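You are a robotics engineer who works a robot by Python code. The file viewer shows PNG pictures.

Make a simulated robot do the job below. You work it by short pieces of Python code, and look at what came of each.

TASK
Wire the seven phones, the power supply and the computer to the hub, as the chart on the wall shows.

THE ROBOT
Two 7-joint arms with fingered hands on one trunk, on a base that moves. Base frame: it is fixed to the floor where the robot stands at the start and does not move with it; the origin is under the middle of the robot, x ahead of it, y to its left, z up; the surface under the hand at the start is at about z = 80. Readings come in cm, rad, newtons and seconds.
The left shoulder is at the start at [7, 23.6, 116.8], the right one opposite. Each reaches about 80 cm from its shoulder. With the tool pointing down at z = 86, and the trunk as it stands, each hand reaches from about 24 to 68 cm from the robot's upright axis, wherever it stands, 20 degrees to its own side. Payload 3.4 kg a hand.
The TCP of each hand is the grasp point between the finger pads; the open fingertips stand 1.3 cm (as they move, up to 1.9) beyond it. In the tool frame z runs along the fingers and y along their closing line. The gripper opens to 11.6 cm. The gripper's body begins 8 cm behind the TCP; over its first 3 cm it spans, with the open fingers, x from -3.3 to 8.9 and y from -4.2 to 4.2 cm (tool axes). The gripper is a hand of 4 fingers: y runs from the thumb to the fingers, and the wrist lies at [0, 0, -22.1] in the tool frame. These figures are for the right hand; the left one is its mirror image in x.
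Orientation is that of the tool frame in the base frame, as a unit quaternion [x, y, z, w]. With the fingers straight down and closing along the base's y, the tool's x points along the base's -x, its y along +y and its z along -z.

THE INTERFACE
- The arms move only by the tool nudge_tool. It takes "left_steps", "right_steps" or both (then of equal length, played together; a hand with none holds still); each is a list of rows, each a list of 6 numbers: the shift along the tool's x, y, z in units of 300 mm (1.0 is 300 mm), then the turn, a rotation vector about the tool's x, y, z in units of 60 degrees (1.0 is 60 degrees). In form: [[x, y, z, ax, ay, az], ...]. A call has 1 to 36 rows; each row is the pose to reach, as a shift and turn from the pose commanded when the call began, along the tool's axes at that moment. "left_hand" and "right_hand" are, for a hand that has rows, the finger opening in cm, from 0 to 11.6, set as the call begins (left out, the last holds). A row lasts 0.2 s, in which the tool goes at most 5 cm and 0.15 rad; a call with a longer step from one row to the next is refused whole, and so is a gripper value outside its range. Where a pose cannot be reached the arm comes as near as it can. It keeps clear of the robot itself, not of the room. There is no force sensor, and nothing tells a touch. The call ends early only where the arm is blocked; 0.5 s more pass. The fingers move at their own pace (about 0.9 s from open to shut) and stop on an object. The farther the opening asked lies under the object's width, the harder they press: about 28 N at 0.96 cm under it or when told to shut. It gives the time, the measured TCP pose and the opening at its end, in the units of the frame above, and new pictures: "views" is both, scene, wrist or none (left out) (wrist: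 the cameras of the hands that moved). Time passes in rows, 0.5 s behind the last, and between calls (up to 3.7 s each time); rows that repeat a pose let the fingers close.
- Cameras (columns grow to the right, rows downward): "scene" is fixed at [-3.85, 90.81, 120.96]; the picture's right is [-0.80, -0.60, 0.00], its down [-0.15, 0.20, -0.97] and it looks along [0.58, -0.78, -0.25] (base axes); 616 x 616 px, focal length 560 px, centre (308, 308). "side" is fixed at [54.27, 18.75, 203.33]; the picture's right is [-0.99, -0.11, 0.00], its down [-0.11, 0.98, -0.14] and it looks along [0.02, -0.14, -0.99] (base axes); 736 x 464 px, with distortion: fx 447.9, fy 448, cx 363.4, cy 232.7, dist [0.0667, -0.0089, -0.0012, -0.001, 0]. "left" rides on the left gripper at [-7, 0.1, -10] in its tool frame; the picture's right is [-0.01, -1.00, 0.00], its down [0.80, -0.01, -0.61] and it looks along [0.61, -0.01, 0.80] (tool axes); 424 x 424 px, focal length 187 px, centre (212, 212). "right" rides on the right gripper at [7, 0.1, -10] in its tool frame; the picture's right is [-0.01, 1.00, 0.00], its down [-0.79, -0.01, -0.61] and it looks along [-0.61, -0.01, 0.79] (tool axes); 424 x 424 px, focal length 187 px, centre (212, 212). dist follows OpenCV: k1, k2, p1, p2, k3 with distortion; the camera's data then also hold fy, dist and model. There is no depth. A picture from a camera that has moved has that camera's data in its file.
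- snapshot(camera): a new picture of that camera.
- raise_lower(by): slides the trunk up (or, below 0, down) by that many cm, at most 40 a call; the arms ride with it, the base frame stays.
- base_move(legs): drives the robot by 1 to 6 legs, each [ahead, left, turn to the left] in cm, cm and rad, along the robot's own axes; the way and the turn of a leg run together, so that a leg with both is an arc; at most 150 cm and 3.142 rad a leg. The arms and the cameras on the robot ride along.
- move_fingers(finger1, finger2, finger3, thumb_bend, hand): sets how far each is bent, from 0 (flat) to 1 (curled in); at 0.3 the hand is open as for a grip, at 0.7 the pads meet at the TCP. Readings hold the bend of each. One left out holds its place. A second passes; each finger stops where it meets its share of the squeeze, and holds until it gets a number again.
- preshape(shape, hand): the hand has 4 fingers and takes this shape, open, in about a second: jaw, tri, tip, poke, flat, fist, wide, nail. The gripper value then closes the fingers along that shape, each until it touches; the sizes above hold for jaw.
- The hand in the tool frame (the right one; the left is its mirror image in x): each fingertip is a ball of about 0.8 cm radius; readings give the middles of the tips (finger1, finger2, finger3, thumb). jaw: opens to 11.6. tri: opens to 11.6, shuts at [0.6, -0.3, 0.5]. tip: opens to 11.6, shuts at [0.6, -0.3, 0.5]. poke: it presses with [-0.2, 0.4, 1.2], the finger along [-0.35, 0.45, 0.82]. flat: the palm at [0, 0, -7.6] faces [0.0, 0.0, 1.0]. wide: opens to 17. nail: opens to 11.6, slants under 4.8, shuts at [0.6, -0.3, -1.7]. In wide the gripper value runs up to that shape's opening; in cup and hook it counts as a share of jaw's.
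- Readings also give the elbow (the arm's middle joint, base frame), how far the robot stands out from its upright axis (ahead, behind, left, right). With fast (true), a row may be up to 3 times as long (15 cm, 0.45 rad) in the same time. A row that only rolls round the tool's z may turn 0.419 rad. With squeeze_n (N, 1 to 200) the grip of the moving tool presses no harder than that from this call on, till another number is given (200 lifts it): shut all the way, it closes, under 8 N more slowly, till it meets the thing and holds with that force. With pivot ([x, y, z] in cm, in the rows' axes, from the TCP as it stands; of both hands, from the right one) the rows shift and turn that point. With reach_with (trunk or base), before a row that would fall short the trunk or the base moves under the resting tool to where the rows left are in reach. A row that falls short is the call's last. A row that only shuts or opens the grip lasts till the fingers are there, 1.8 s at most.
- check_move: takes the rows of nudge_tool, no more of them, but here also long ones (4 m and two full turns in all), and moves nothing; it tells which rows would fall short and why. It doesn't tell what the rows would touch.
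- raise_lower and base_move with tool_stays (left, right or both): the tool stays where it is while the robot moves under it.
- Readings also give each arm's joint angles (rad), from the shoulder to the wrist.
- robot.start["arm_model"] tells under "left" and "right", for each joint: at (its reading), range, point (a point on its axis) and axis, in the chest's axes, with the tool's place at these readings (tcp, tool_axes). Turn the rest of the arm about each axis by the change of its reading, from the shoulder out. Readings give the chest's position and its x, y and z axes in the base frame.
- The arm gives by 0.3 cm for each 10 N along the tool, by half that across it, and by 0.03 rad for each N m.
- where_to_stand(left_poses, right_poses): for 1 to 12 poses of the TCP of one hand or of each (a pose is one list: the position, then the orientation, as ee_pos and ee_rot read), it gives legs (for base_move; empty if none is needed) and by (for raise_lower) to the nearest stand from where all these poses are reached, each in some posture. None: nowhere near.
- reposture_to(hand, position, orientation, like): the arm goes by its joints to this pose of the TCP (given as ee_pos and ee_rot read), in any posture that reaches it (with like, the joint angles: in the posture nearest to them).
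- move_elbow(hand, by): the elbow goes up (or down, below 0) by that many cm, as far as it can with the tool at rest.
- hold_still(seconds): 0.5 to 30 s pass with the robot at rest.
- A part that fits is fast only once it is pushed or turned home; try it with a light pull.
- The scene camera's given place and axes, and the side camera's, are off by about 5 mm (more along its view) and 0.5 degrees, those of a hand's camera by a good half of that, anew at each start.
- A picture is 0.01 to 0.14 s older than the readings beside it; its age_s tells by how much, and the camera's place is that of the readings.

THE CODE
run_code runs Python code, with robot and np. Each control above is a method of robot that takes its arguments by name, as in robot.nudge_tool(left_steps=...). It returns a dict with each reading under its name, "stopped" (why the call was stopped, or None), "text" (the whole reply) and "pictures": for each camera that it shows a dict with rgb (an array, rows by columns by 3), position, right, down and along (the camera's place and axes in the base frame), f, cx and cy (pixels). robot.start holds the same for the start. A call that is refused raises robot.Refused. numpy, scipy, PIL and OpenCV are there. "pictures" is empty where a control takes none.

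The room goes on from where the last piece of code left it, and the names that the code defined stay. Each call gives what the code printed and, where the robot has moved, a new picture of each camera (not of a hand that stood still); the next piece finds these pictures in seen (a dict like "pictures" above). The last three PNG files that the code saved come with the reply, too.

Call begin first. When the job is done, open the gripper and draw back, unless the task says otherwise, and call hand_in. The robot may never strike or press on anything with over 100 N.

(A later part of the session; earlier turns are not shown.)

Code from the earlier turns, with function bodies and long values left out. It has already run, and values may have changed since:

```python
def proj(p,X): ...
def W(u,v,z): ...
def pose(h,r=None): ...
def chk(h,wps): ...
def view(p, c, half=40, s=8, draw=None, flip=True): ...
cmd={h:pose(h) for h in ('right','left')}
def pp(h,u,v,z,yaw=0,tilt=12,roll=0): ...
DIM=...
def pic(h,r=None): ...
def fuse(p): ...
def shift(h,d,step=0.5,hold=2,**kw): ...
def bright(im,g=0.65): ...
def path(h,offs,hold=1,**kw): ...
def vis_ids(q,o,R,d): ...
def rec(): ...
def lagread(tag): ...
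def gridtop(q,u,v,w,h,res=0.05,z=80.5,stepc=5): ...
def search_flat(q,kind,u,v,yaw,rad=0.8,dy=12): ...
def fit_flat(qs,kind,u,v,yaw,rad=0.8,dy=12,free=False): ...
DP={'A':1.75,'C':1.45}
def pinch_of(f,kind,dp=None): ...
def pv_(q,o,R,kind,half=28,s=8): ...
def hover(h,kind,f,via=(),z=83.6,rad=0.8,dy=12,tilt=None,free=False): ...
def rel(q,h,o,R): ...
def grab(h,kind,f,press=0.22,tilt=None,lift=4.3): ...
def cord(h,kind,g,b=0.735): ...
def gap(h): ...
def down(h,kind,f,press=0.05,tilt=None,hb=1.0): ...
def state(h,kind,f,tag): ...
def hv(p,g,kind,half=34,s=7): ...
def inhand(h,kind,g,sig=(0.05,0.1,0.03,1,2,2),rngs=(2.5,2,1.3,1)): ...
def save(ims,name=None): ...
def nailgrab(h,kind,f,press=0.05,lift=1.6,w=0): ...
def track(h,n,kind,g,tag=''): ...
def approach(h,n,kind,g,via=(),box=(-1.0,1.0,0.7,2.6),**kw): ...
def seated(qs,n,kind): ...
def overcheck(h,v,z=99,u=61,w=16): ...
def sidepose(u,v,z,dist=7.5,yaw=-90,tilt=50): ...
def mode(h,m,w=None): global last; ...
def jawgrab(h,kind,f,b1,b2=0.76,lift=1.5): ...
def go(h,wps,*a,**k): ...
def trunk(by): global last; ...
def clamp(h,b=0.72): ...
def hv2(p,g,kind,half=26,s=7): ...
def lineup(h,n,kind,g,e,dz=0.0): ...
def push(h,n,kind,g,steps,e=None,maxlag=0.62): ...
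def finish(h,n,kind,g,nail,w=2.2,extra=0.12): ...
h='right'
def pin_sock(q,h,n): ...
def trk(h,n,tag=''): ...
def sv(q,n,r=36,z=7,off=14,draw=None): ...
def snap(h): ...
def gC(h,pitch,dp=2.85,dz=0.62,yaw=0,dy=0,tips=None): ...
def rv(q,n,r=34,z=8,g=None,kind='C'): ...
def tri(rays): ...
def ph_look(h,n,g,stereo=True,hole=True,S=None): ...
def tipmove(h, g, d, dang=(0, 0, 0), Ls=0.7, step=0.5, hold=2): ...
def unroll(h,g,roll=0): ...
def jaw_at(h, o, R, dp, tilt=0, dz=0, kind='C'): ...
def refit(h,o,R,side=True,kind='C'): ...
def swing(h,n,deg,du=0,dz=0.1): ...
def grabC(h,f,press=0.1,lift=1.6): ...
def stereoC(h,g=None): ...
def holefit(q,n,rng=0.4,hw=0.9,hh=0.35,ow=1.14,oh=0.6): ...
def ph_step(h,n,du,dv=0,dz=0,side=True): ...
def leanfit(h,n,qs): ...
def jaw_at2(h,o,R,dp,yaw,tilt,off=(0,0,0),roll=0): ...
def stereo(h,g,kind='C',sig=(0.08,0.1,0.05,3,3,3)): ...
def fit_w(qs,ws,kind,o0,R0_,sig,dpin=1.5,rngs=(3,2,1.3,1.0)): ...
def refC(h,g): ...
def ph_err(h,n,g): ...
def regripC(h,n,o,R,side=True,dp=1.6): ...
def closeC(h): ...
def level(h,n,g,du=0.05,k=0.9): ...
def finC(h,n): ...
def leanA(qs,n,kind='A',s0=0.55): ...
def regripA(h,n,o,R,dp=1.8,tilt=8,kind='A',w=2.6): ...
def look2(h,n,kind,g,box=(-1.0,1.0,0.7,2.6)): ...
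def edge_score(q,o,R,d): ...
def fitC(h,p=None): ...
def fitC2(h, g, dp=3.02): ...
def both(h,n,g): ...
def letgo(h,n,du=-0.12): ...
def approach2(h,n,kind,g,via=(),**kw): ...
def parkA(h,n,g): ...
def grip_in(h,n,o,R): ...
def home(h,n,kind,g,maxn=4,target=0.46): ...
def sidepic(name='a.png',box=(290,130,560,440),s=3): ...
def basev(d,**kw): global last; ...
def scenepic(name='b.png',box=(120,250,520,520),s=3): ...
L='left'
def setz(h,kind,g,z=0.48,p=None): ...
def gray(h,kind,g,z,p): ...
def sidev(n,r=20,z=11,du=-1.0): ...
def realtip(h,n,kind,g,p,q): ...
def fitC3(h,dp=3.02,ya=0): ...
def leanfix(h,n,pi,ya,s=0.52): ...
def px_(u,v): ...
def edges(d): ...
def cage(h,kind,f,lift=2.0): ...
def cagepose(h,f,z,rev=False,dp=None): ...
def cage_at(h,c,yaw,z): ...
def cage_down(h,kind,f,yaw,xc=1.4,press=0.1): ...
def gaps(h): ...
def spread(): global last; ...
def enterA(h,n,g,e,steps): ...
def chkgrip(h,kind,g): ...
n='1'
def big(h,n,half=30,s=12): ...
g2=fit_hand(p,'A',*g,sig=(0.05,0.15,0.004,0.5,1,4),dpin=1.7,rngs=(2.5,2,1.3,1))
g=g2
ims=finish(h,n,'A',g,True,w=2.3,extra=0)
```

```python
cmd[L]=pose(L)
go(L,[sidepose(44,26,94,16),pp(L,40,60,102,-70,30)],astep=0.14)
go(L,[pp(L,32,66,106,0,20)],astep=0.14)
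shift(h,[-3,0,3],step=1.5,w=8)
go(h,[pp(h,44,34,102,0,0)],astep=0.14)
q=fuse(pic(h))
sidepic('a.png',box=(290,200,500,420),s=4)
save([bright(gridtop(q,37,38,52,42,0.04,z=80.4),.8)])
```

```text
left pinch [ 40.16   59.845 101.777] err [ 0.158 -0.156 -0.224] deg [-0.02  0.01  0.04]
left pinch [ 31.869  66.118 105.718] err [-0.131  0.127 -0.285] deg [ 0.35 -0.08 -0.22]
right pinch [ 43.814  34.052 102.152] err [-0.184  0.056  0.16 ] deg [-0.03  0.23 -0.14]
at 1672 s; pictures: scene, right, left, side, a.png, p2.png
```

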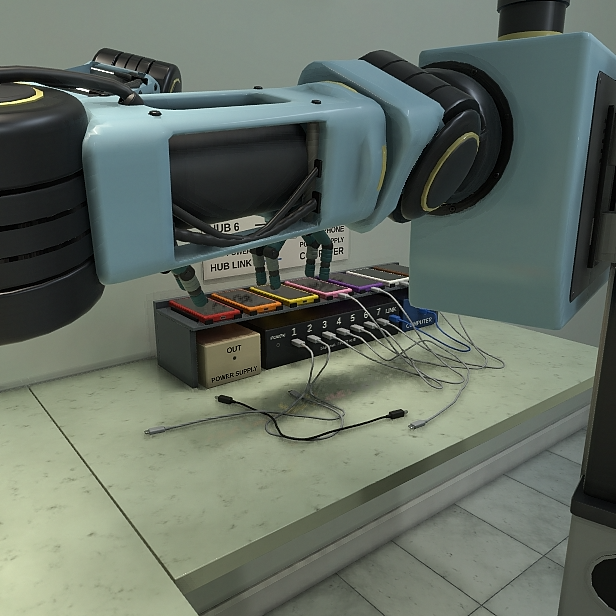

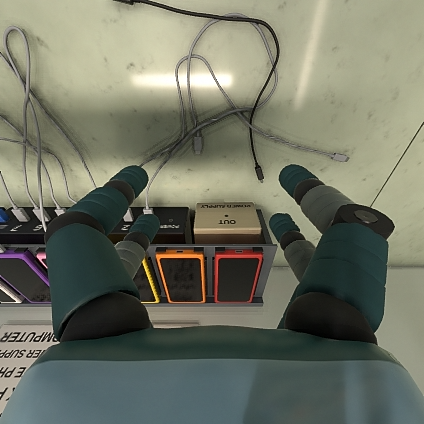

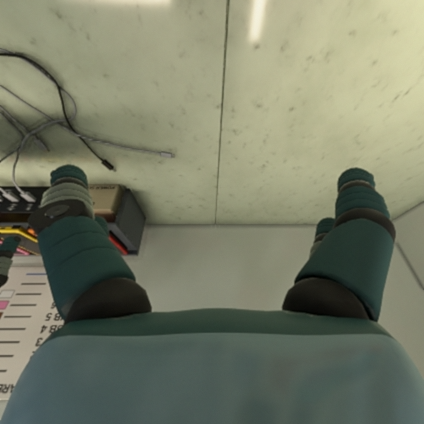

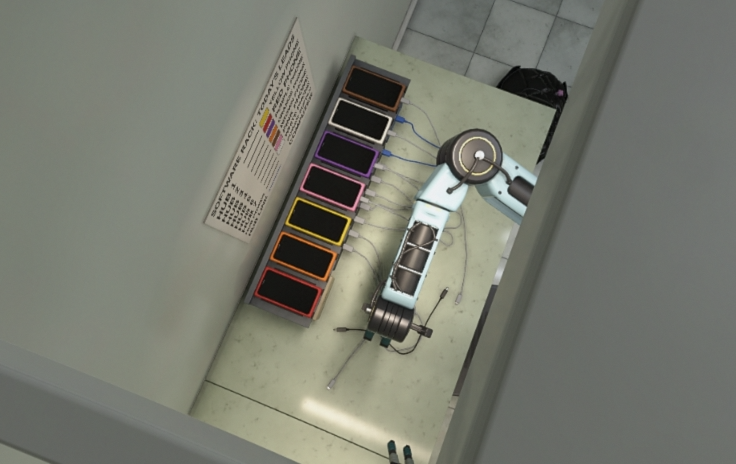

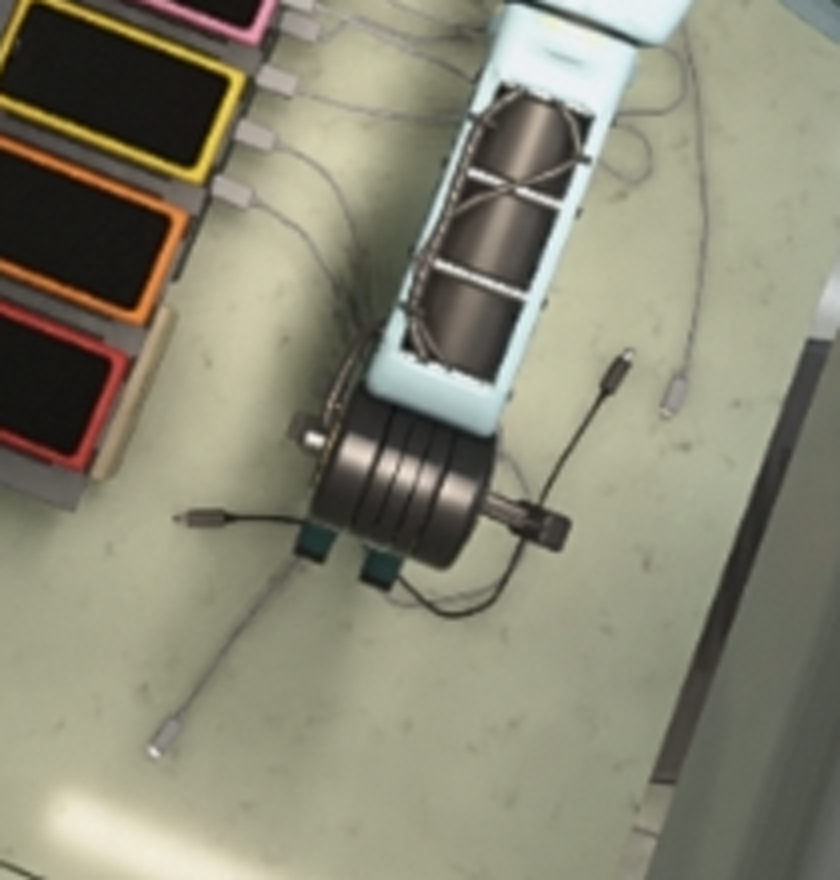

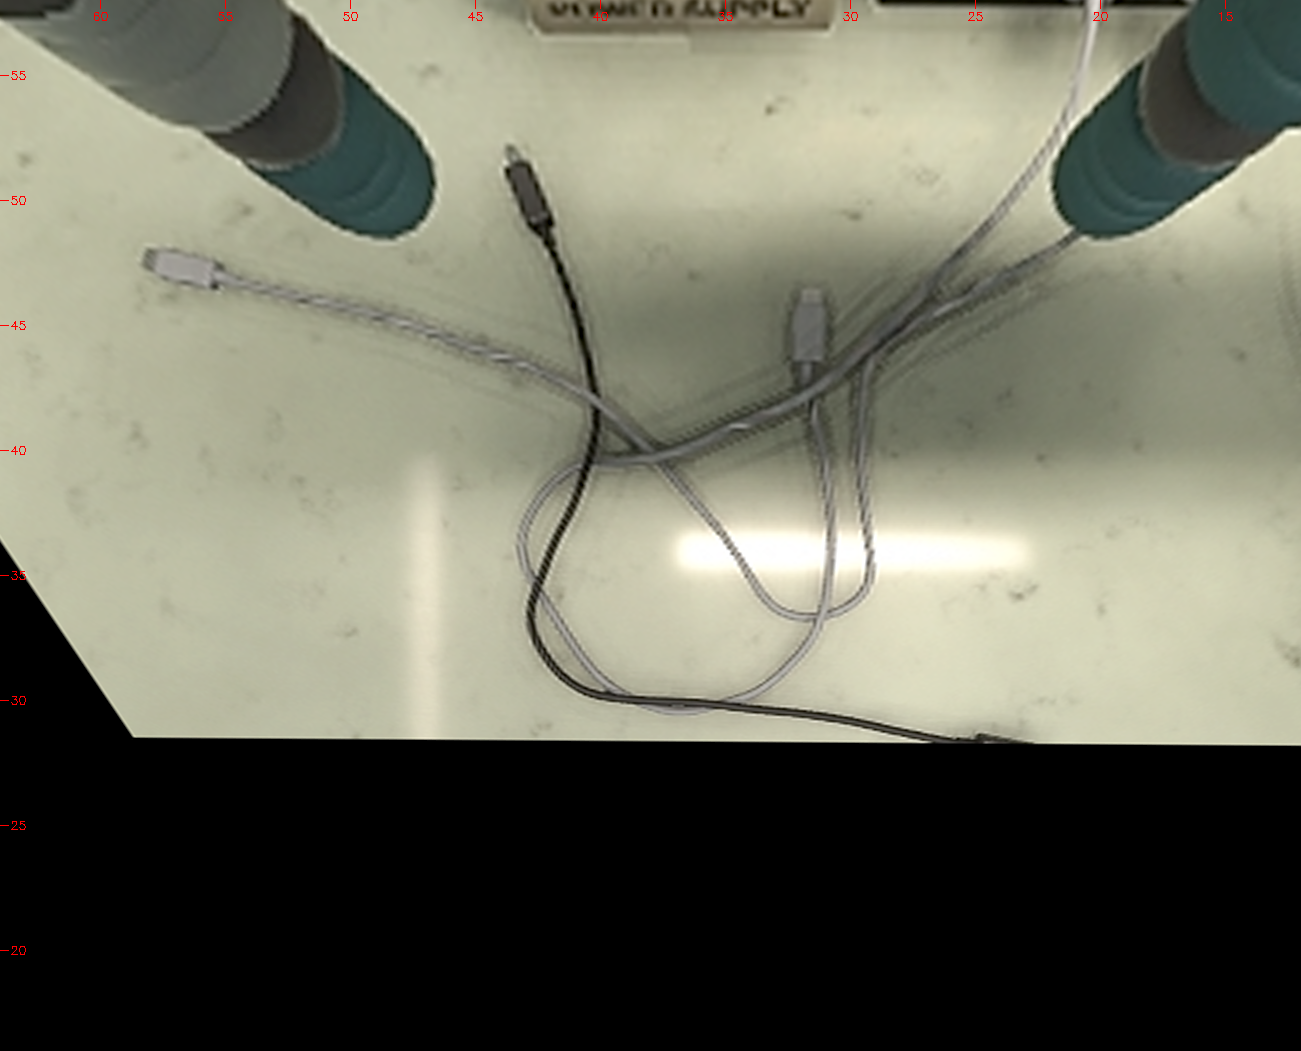

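```python
mode(h,'nail',1.9);DP['C']=-2.0
f=np.array([45.8,31.6,0.])
go(h,[pp(h,48,31.6,90,0,0),pp(h,48,31.6,85,0,0)],astep=0.14)
q=fuse(pic(h));f2,(o,R)=fit_flat([q],'C',*f,rad=0.8,dy=10);print(f2,DIM['C'],DIM['D'])
save([pv_(q,o,R,'C',50,7),bright(gridtop(q,43,32,20,14,0.02,z=80.4,stepc=2),.7)])
```

```text
right pinch [48.119 31.643 84.863] err [ 0.113  0.043 -0.13 ] deg [-0.14  0.21 -0.14]
[45.843 31.633 -1.939] {'L': 2.27, 'W': 1.1, 'H': 0.72, 'Ls': 0.7, 'Ws': 0.82, 'Hs': 0.26, 'r': 0.12, 'cl': 0.15, 'ch': 0.09, 'cw': 0.1} {'L': np.float64(2.5310665816923863), 'W': 1.04, 'H': 1.06, 'Ls': np.float64(0.9331473878588684), 'Ws': np.float64(0.5458592471954934), 'Hs': np.float64(0.5458592471954934), 'r': 0.16, 'cl': 0.15, 'ch': 0.1, 'cw': 0.1, 'round': True}
at 1678 s; pictures: scene, right, side, p3.png
```

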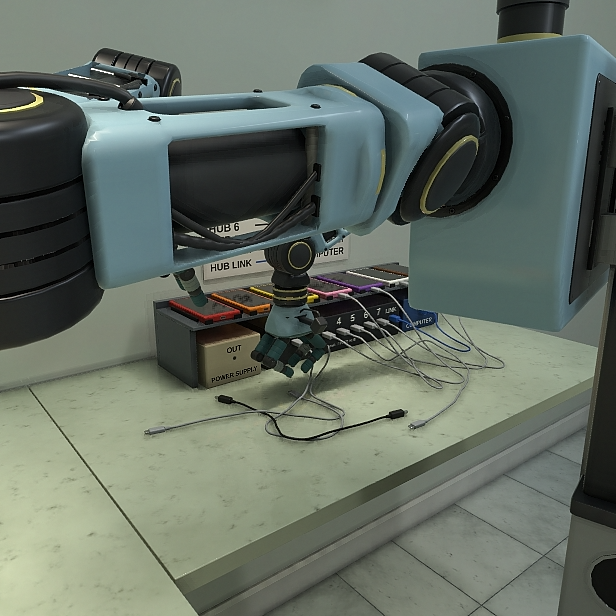

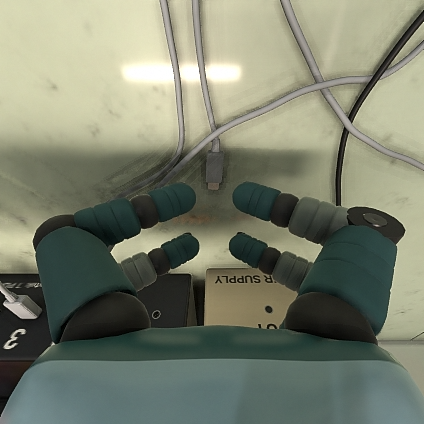

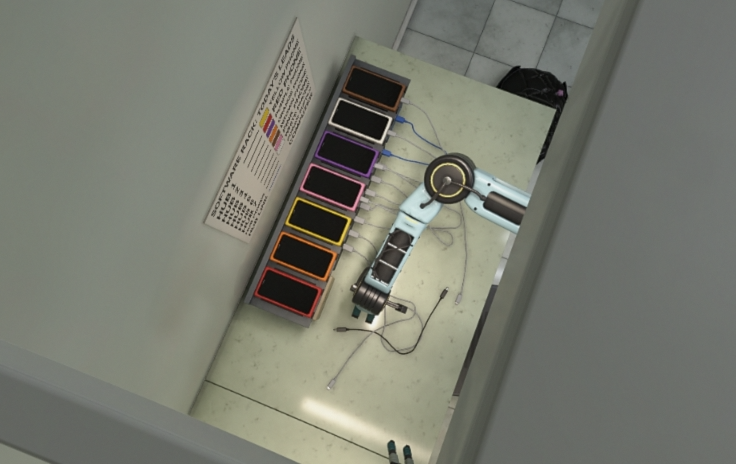

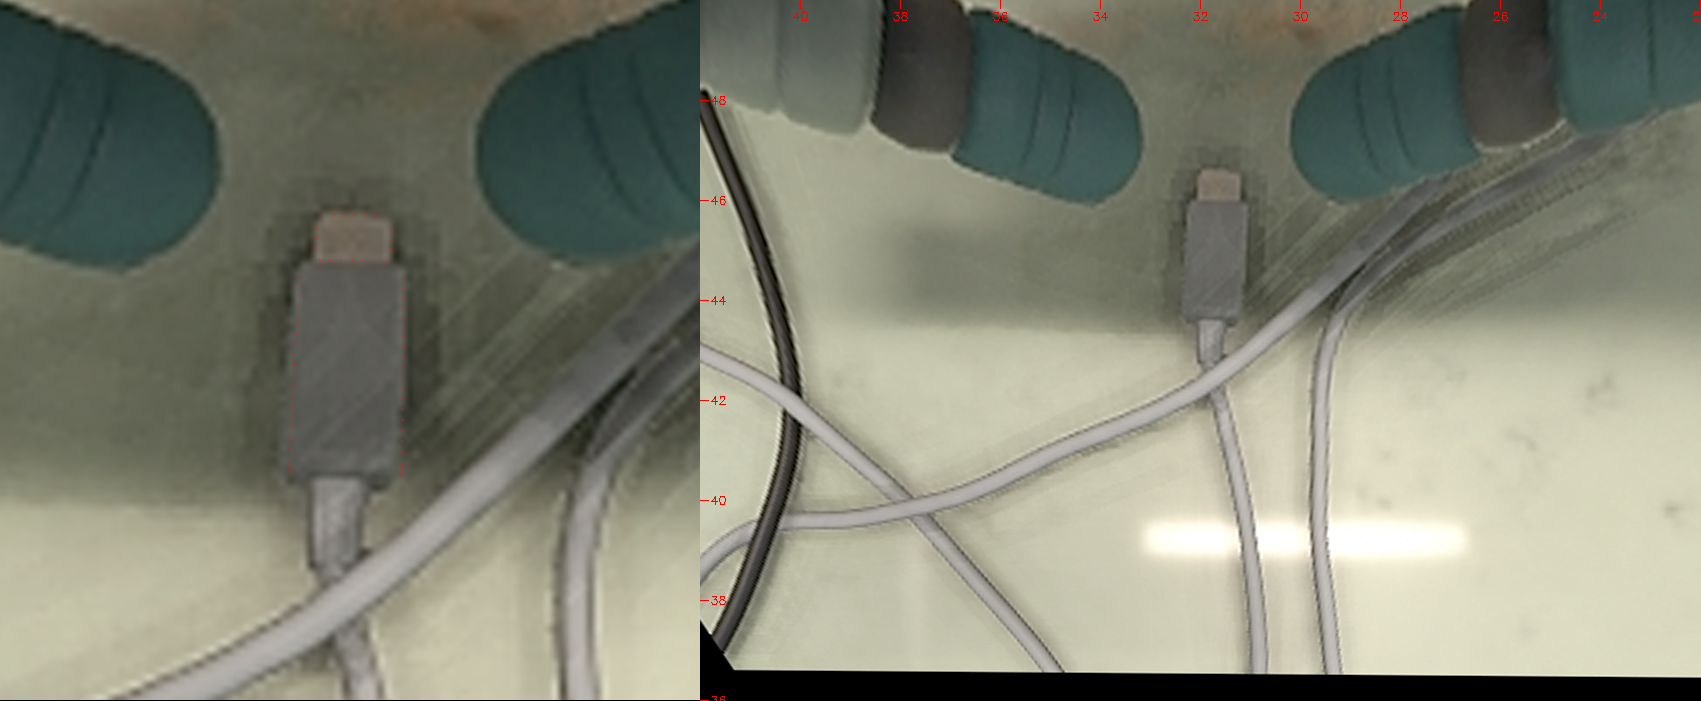

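```python
f=f2
f2,im=cage_down(h,'C',f,f[2]+3,xc=-1.3,press=0.08)
shift(h,[0,0,0],w=0,squeeze_n=5,hold=6);print(gaps(h))
p=pic(h);save([im,bright(view(p,(212,205),50,6),.7)])
```

```text
cage middle in plug [1.32 0.06 1.62] [46.04 31.67 -3.15]
read-cmd z 0.07
(np.float64(-0.55), np.float64(0.5))
at 1684 s; pictures: scene, right, side, p4.png
```

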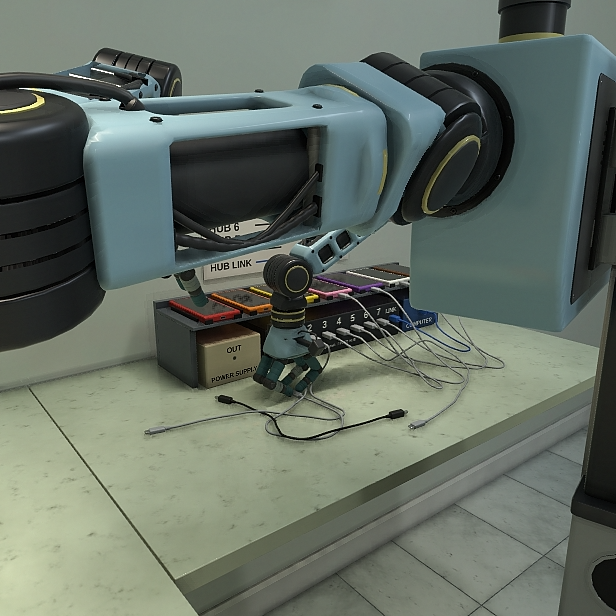

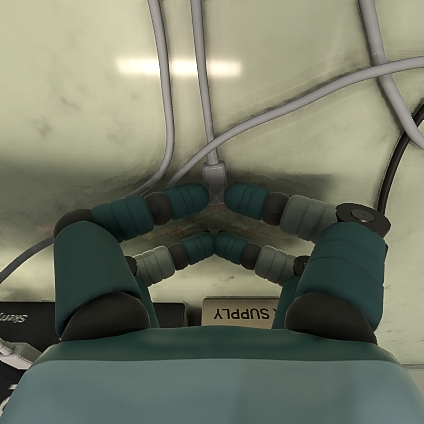

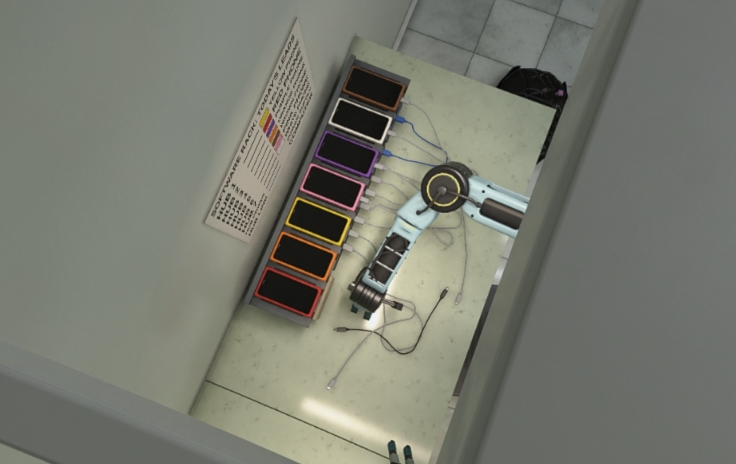

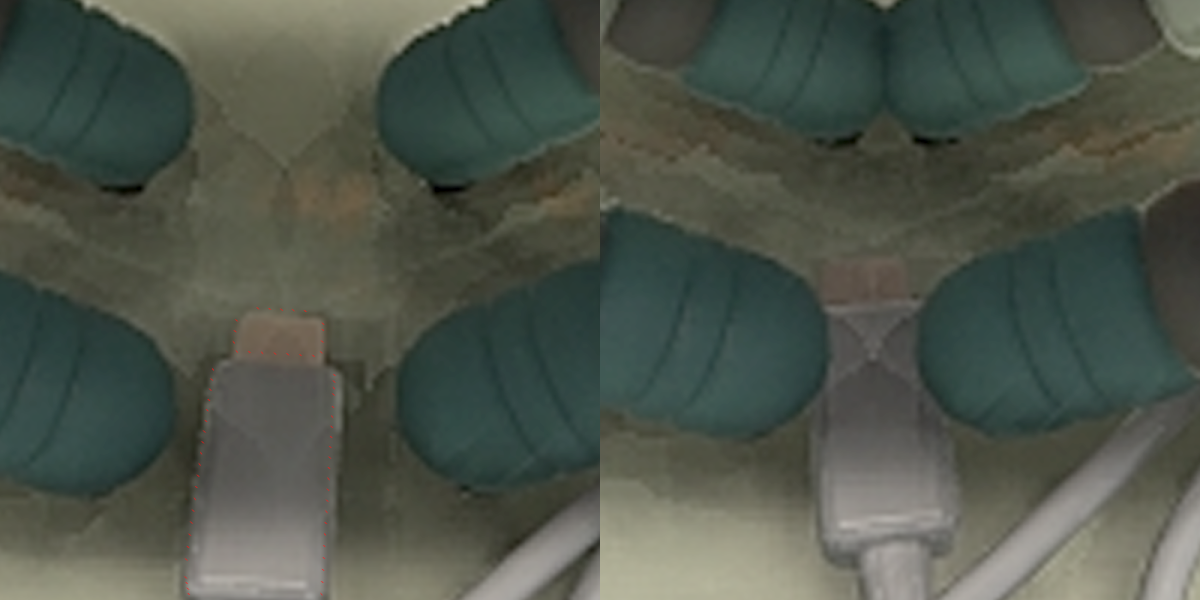

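```python
path(h,[(0.1,0,0.25),(0.8,0.2,0.35),(1.8,0.5,0.35),(2.8,1.0,0.35),(3.8,1.5,0.35),(4.8,2.0,0.35),(5.2,2.2,0.3),(5.2,2.2,0.05)],hold=2)
print(gaps(h));a=bright(view(pic(h),(212,205),50,6),.7)
shift(h,[0,0,0],w=1.9,hold=6)
path(h,[(0,0,1),(-0.5,0,2.2),(-3,0,3.5)],hold=2)
q=fuse(pic(h));f=np.array([51.1,33.8,5.]);f2,(o,R)=fit_flat([q],'C',*f,rad=1.2,dy=20);print(f2)
save([a,pv_(q,o,R,'C',40,7),bright(gridtop(q,46,33,16,12,0.02,z=80.4,stepc=2),.7)])
```

```text
(np.float64(-0.55), np.float64(0.32))
[50.918 33.799 25.372]
at 1689 s; pictures: scene, right, side, p5.png
```

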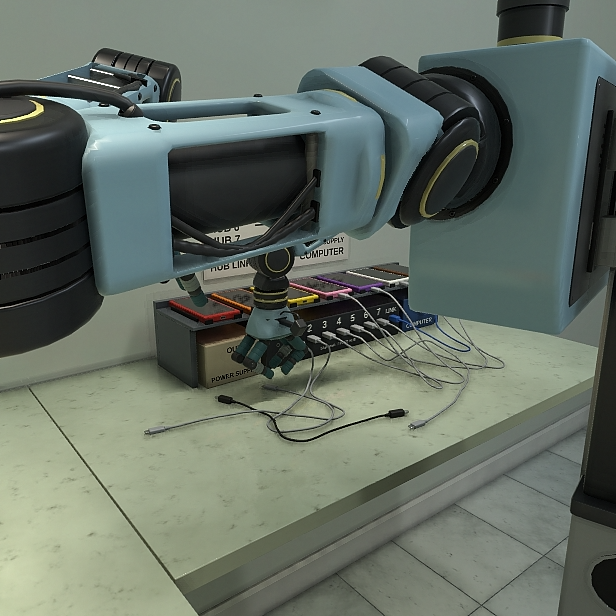

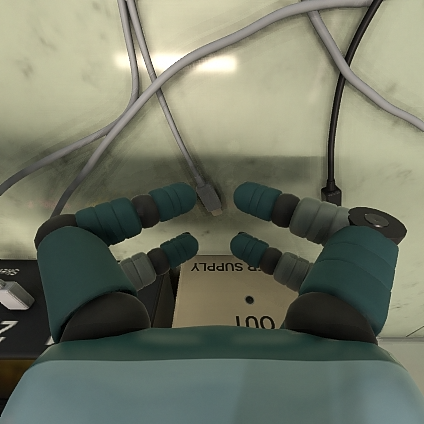

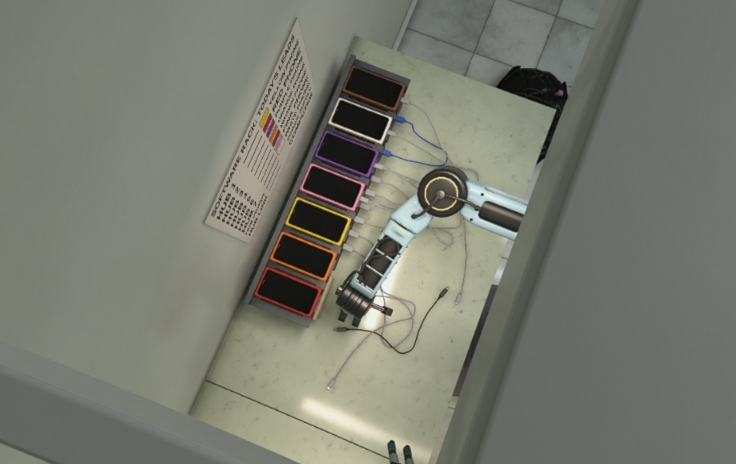

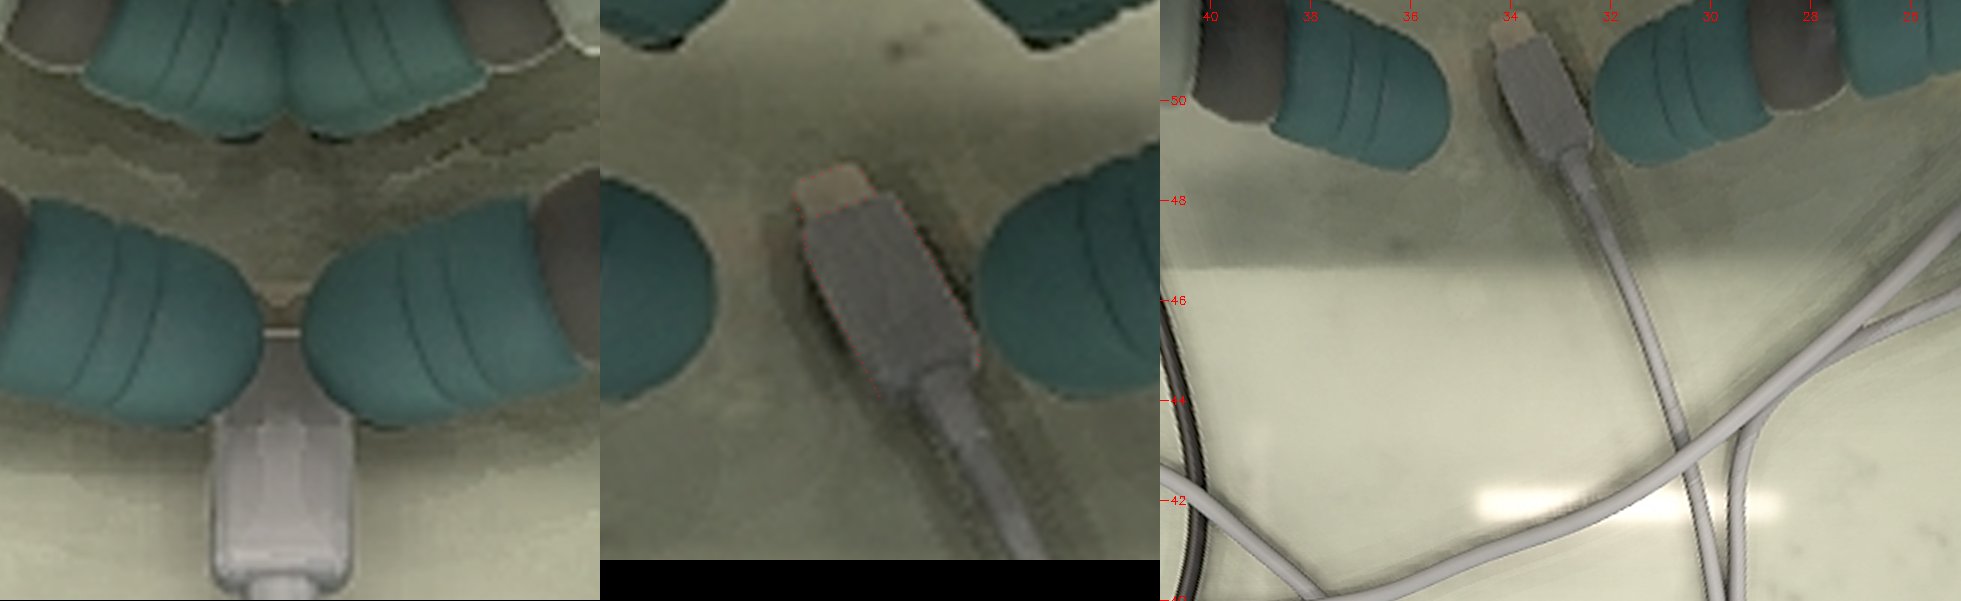

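```python
DP['C']=2.85;shift(h,[0,0,0],w=1.6,hold=4)
f=hover(h,'C',f2,[],z=83,tilt=0,rad=0.5,dy=6)
```

```text
right pinch [48.357 32.656 82.854] err [ 0.02   0.074 -0.15 ] deg [ 0.04 -0.11  0.21]
plug [50.92 33.92 23.82] moved [ 0.    0.12 -1.55]
at 1692 s; pictures: scene, right, side, p6.png
```

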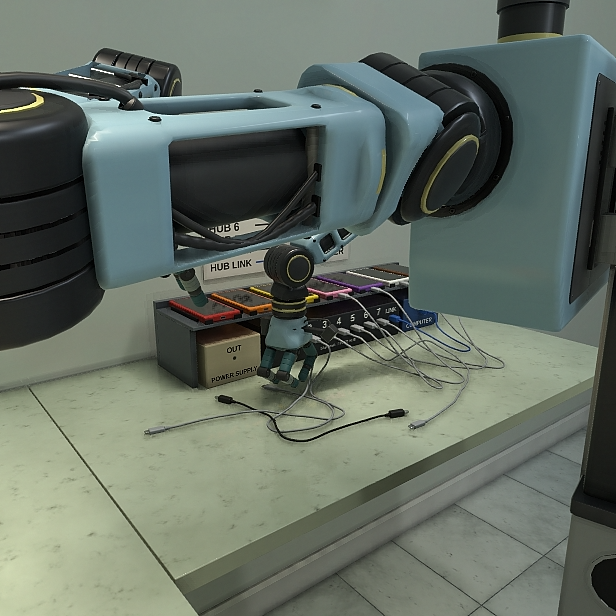

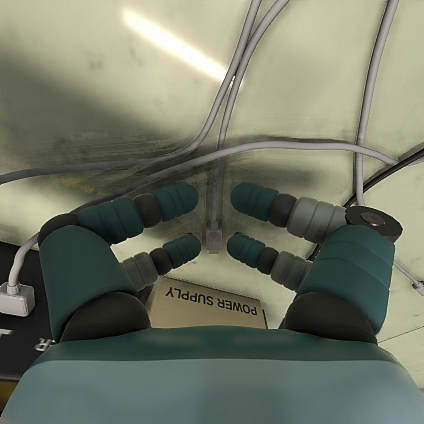

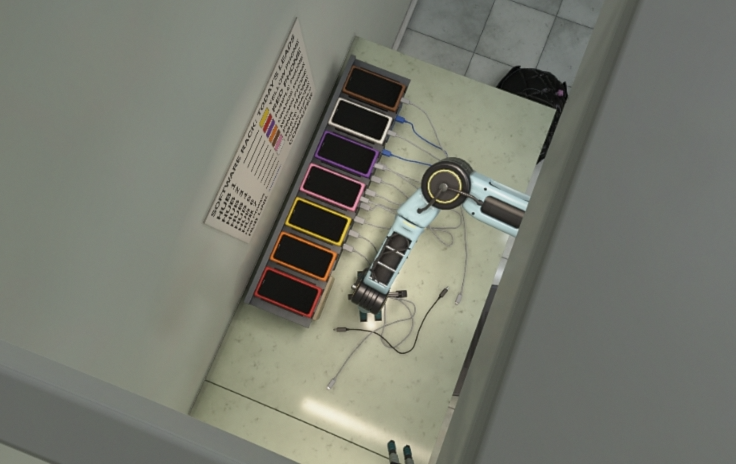

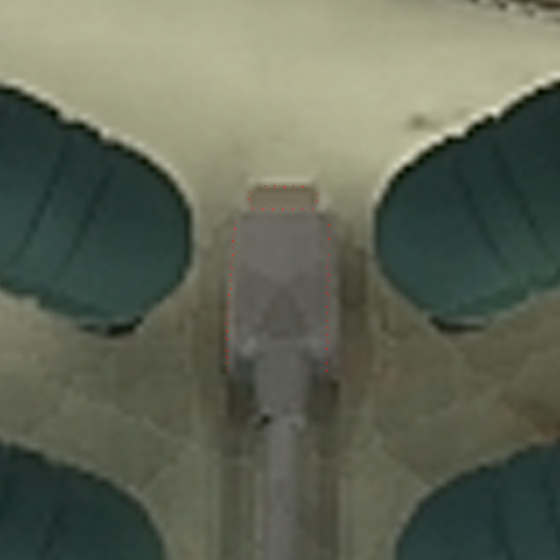

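```python
g,ims=grabC(h,f);save(ims)
```

```text
pinch in plug frame [-2.79  0.22  1.31] yaw 26.3
down [-2.75  0.04  0.43] read-cmd z 0.06
shut gaps -0.35 -0.51
in hand: shift [-0.013  0.014 -0.001] roll,pitch,yaw [-0.   0.5  0.2] n 34 med px 0.2
  start (4, -3, 0.05) pinch in plug [-2.94 -0.06  0.68] gaps -0.31 -0.51 pitch up 3.5
at 1698 s; pictures: scene, right, side, p0.png
```

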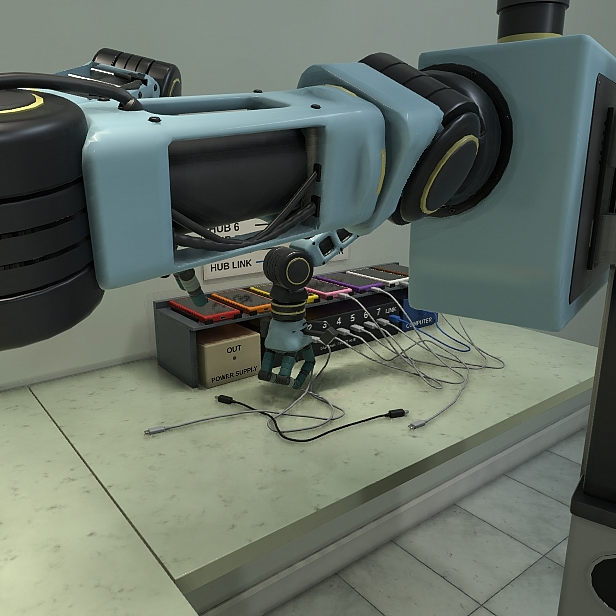

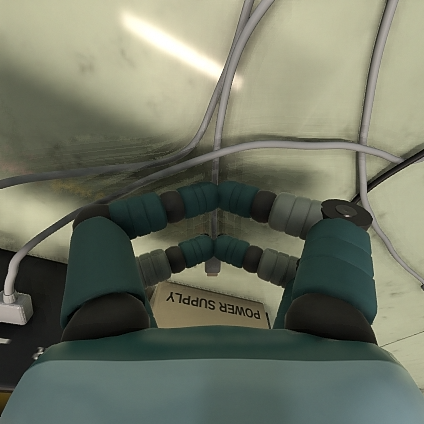

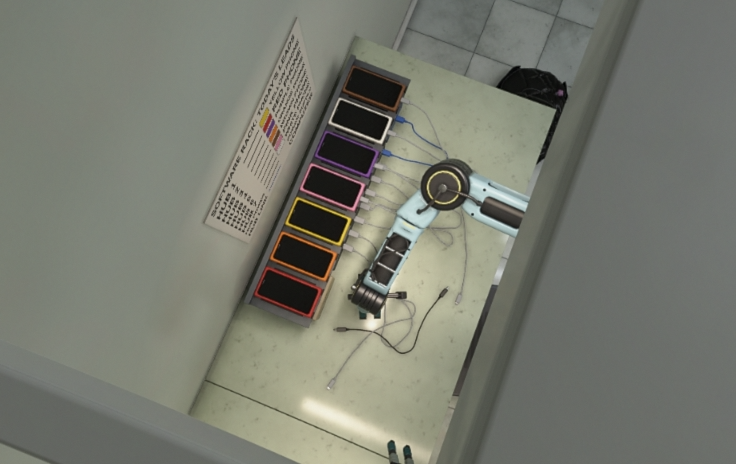

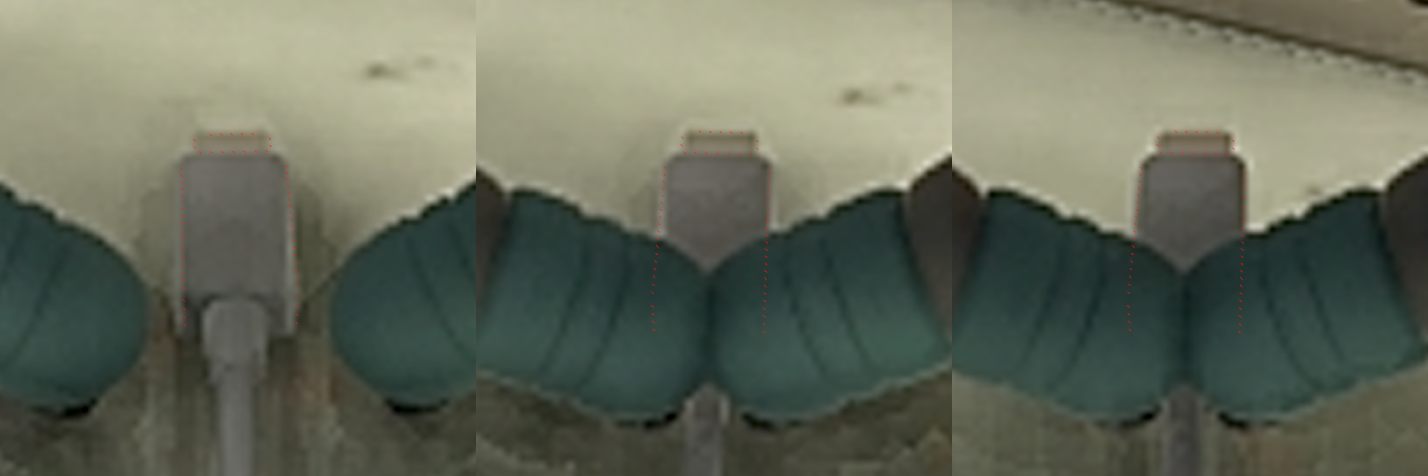

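```python
go(h,[pp(h,49,31.5,86,18,0),pp(h,50,29,91,8,0)],step=1.2,astep=0.08)
g=fitC3(h);save([hv(pic(h),g,'C')]);scenepic('b.png',box=(180,280,440,470),s=4)
```

```text
right pinch [50.059 28.89  91.05 ] err [ 0.06  -0.115  0.05 ] deg [0.   0.   0.15]
in hand: shift [-0.    -0.019 -0.   ] roll,pitch,yaw [-0.  -0.5 -0. ] n 38 med px 0.17
  pitch up 21.7 (np.float64(21.25), 0.1)
at 1704 s; pictures: scene, right, side, p1.png, b.png
```

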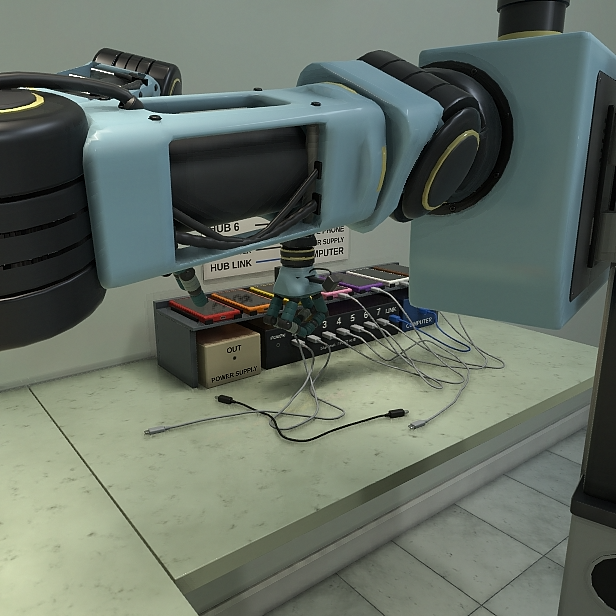

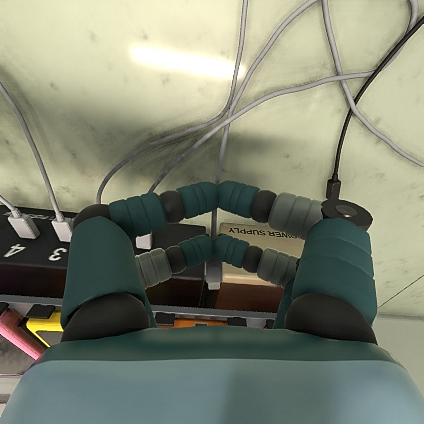

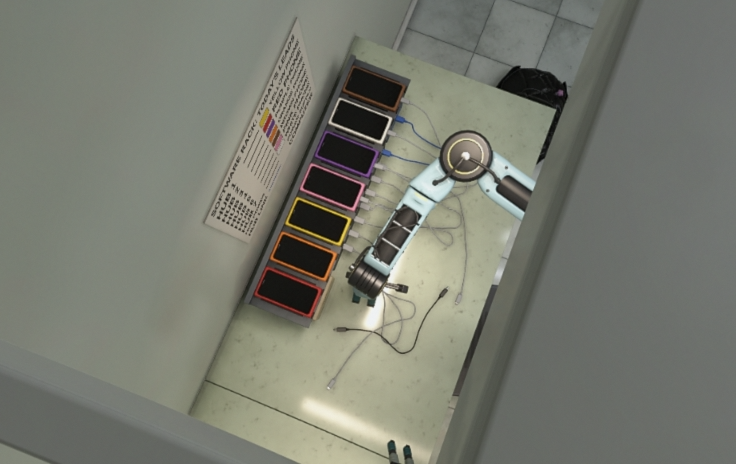

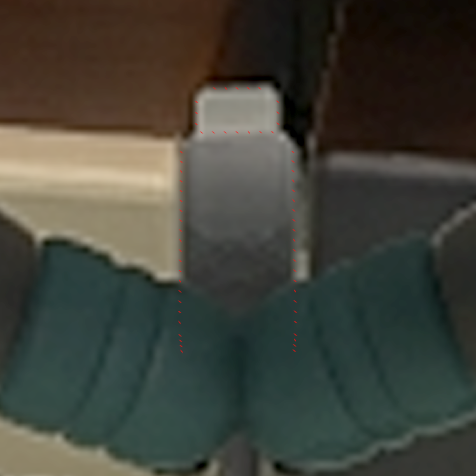

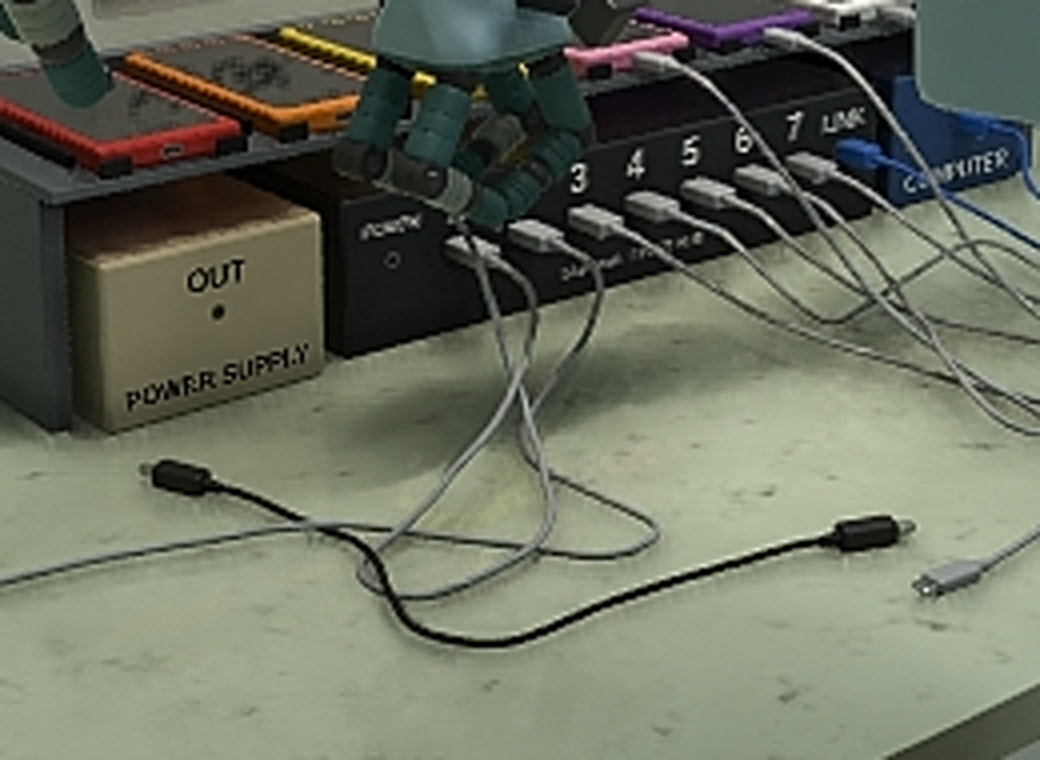

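```python
w_=[pp(L,42,62,102,-70,30),sidepose(45,32,93,13)]
print(chk(L,w_))
go(L,w_[:1],astep=0.14);go(L,w_[1:],astep=0.14)
q2=fuse(snap(L));c=proj(q2,W(48,29,88))[0]
save([bright(view(q2,c,70,7),.7)])
```

```text
every row is in reach
left fingertips at the last pose, as now bent (base frame): [[48.0, 34.7, 90.9], [47.3, 32.3, 93.8], [63.1, 28.0, 93.8], [63.8, 30.3, 90.9]]
left pinch [ 42.073  61.907 101.792] err [ 0.075 -0.095 -0.214] deg [-0.23  0.08 -0.08]
left pinch [45.008 43.401 92.998] err [ 0.01 -0.05 -0.18] deg [ 0.27 -0.01 -0.08]
at 1712 s; pictures: scene, left, side, p2.png
```

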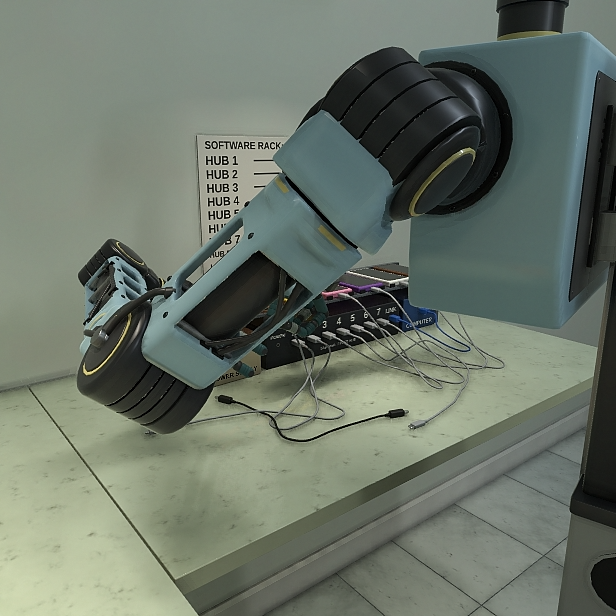

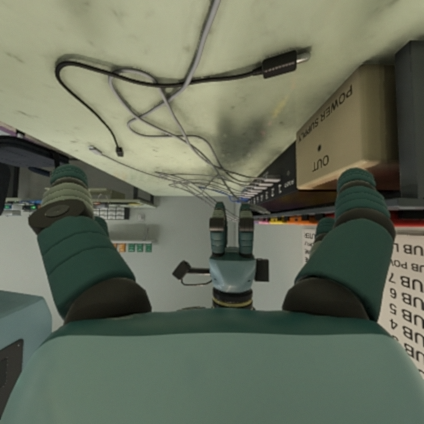

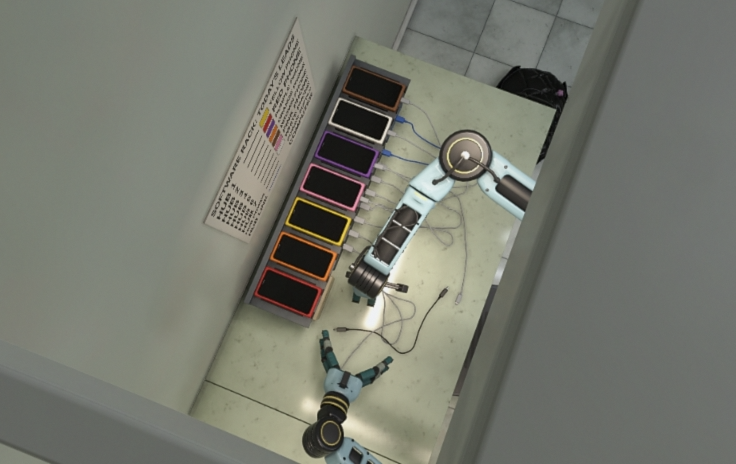

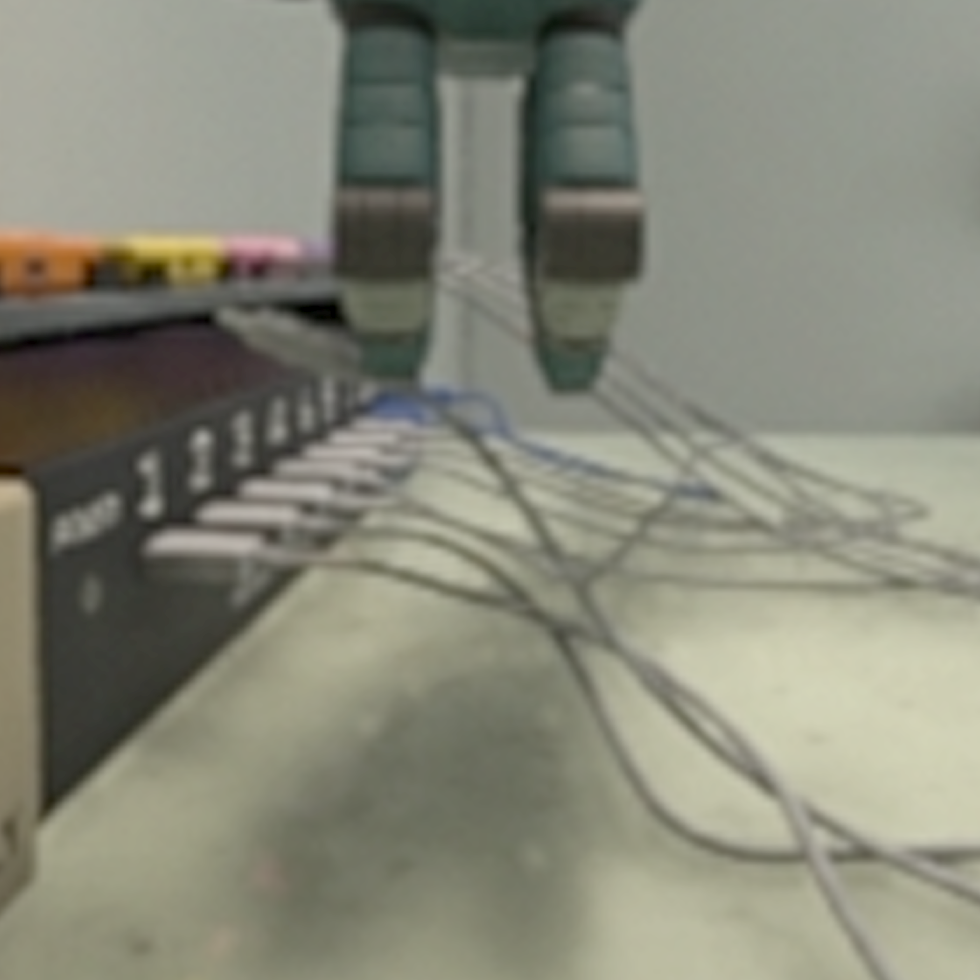

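```python
go(h,[pp(h,47,30,88.5,5,0),pp(h,44.3,31,85,3,0),pp(h,43.2,31.5,82.5,0,0)],step=1.0,astep=0.08)
q2=fuse(snap(L));c=proj(q2,W(44,31,84))[0];a=bright(view(q2,c,60,7),.7)
save([a,bright(view(pic(h),(212,215),70,6),.7)])
```

```text
right pinch [43.23  31.566 82.442] err [ 0.024  0.066 -0.05 ] deg [-0.03  0.23 -0.03]
at 1717 s; pictures: scene, right, side, p3.png
```

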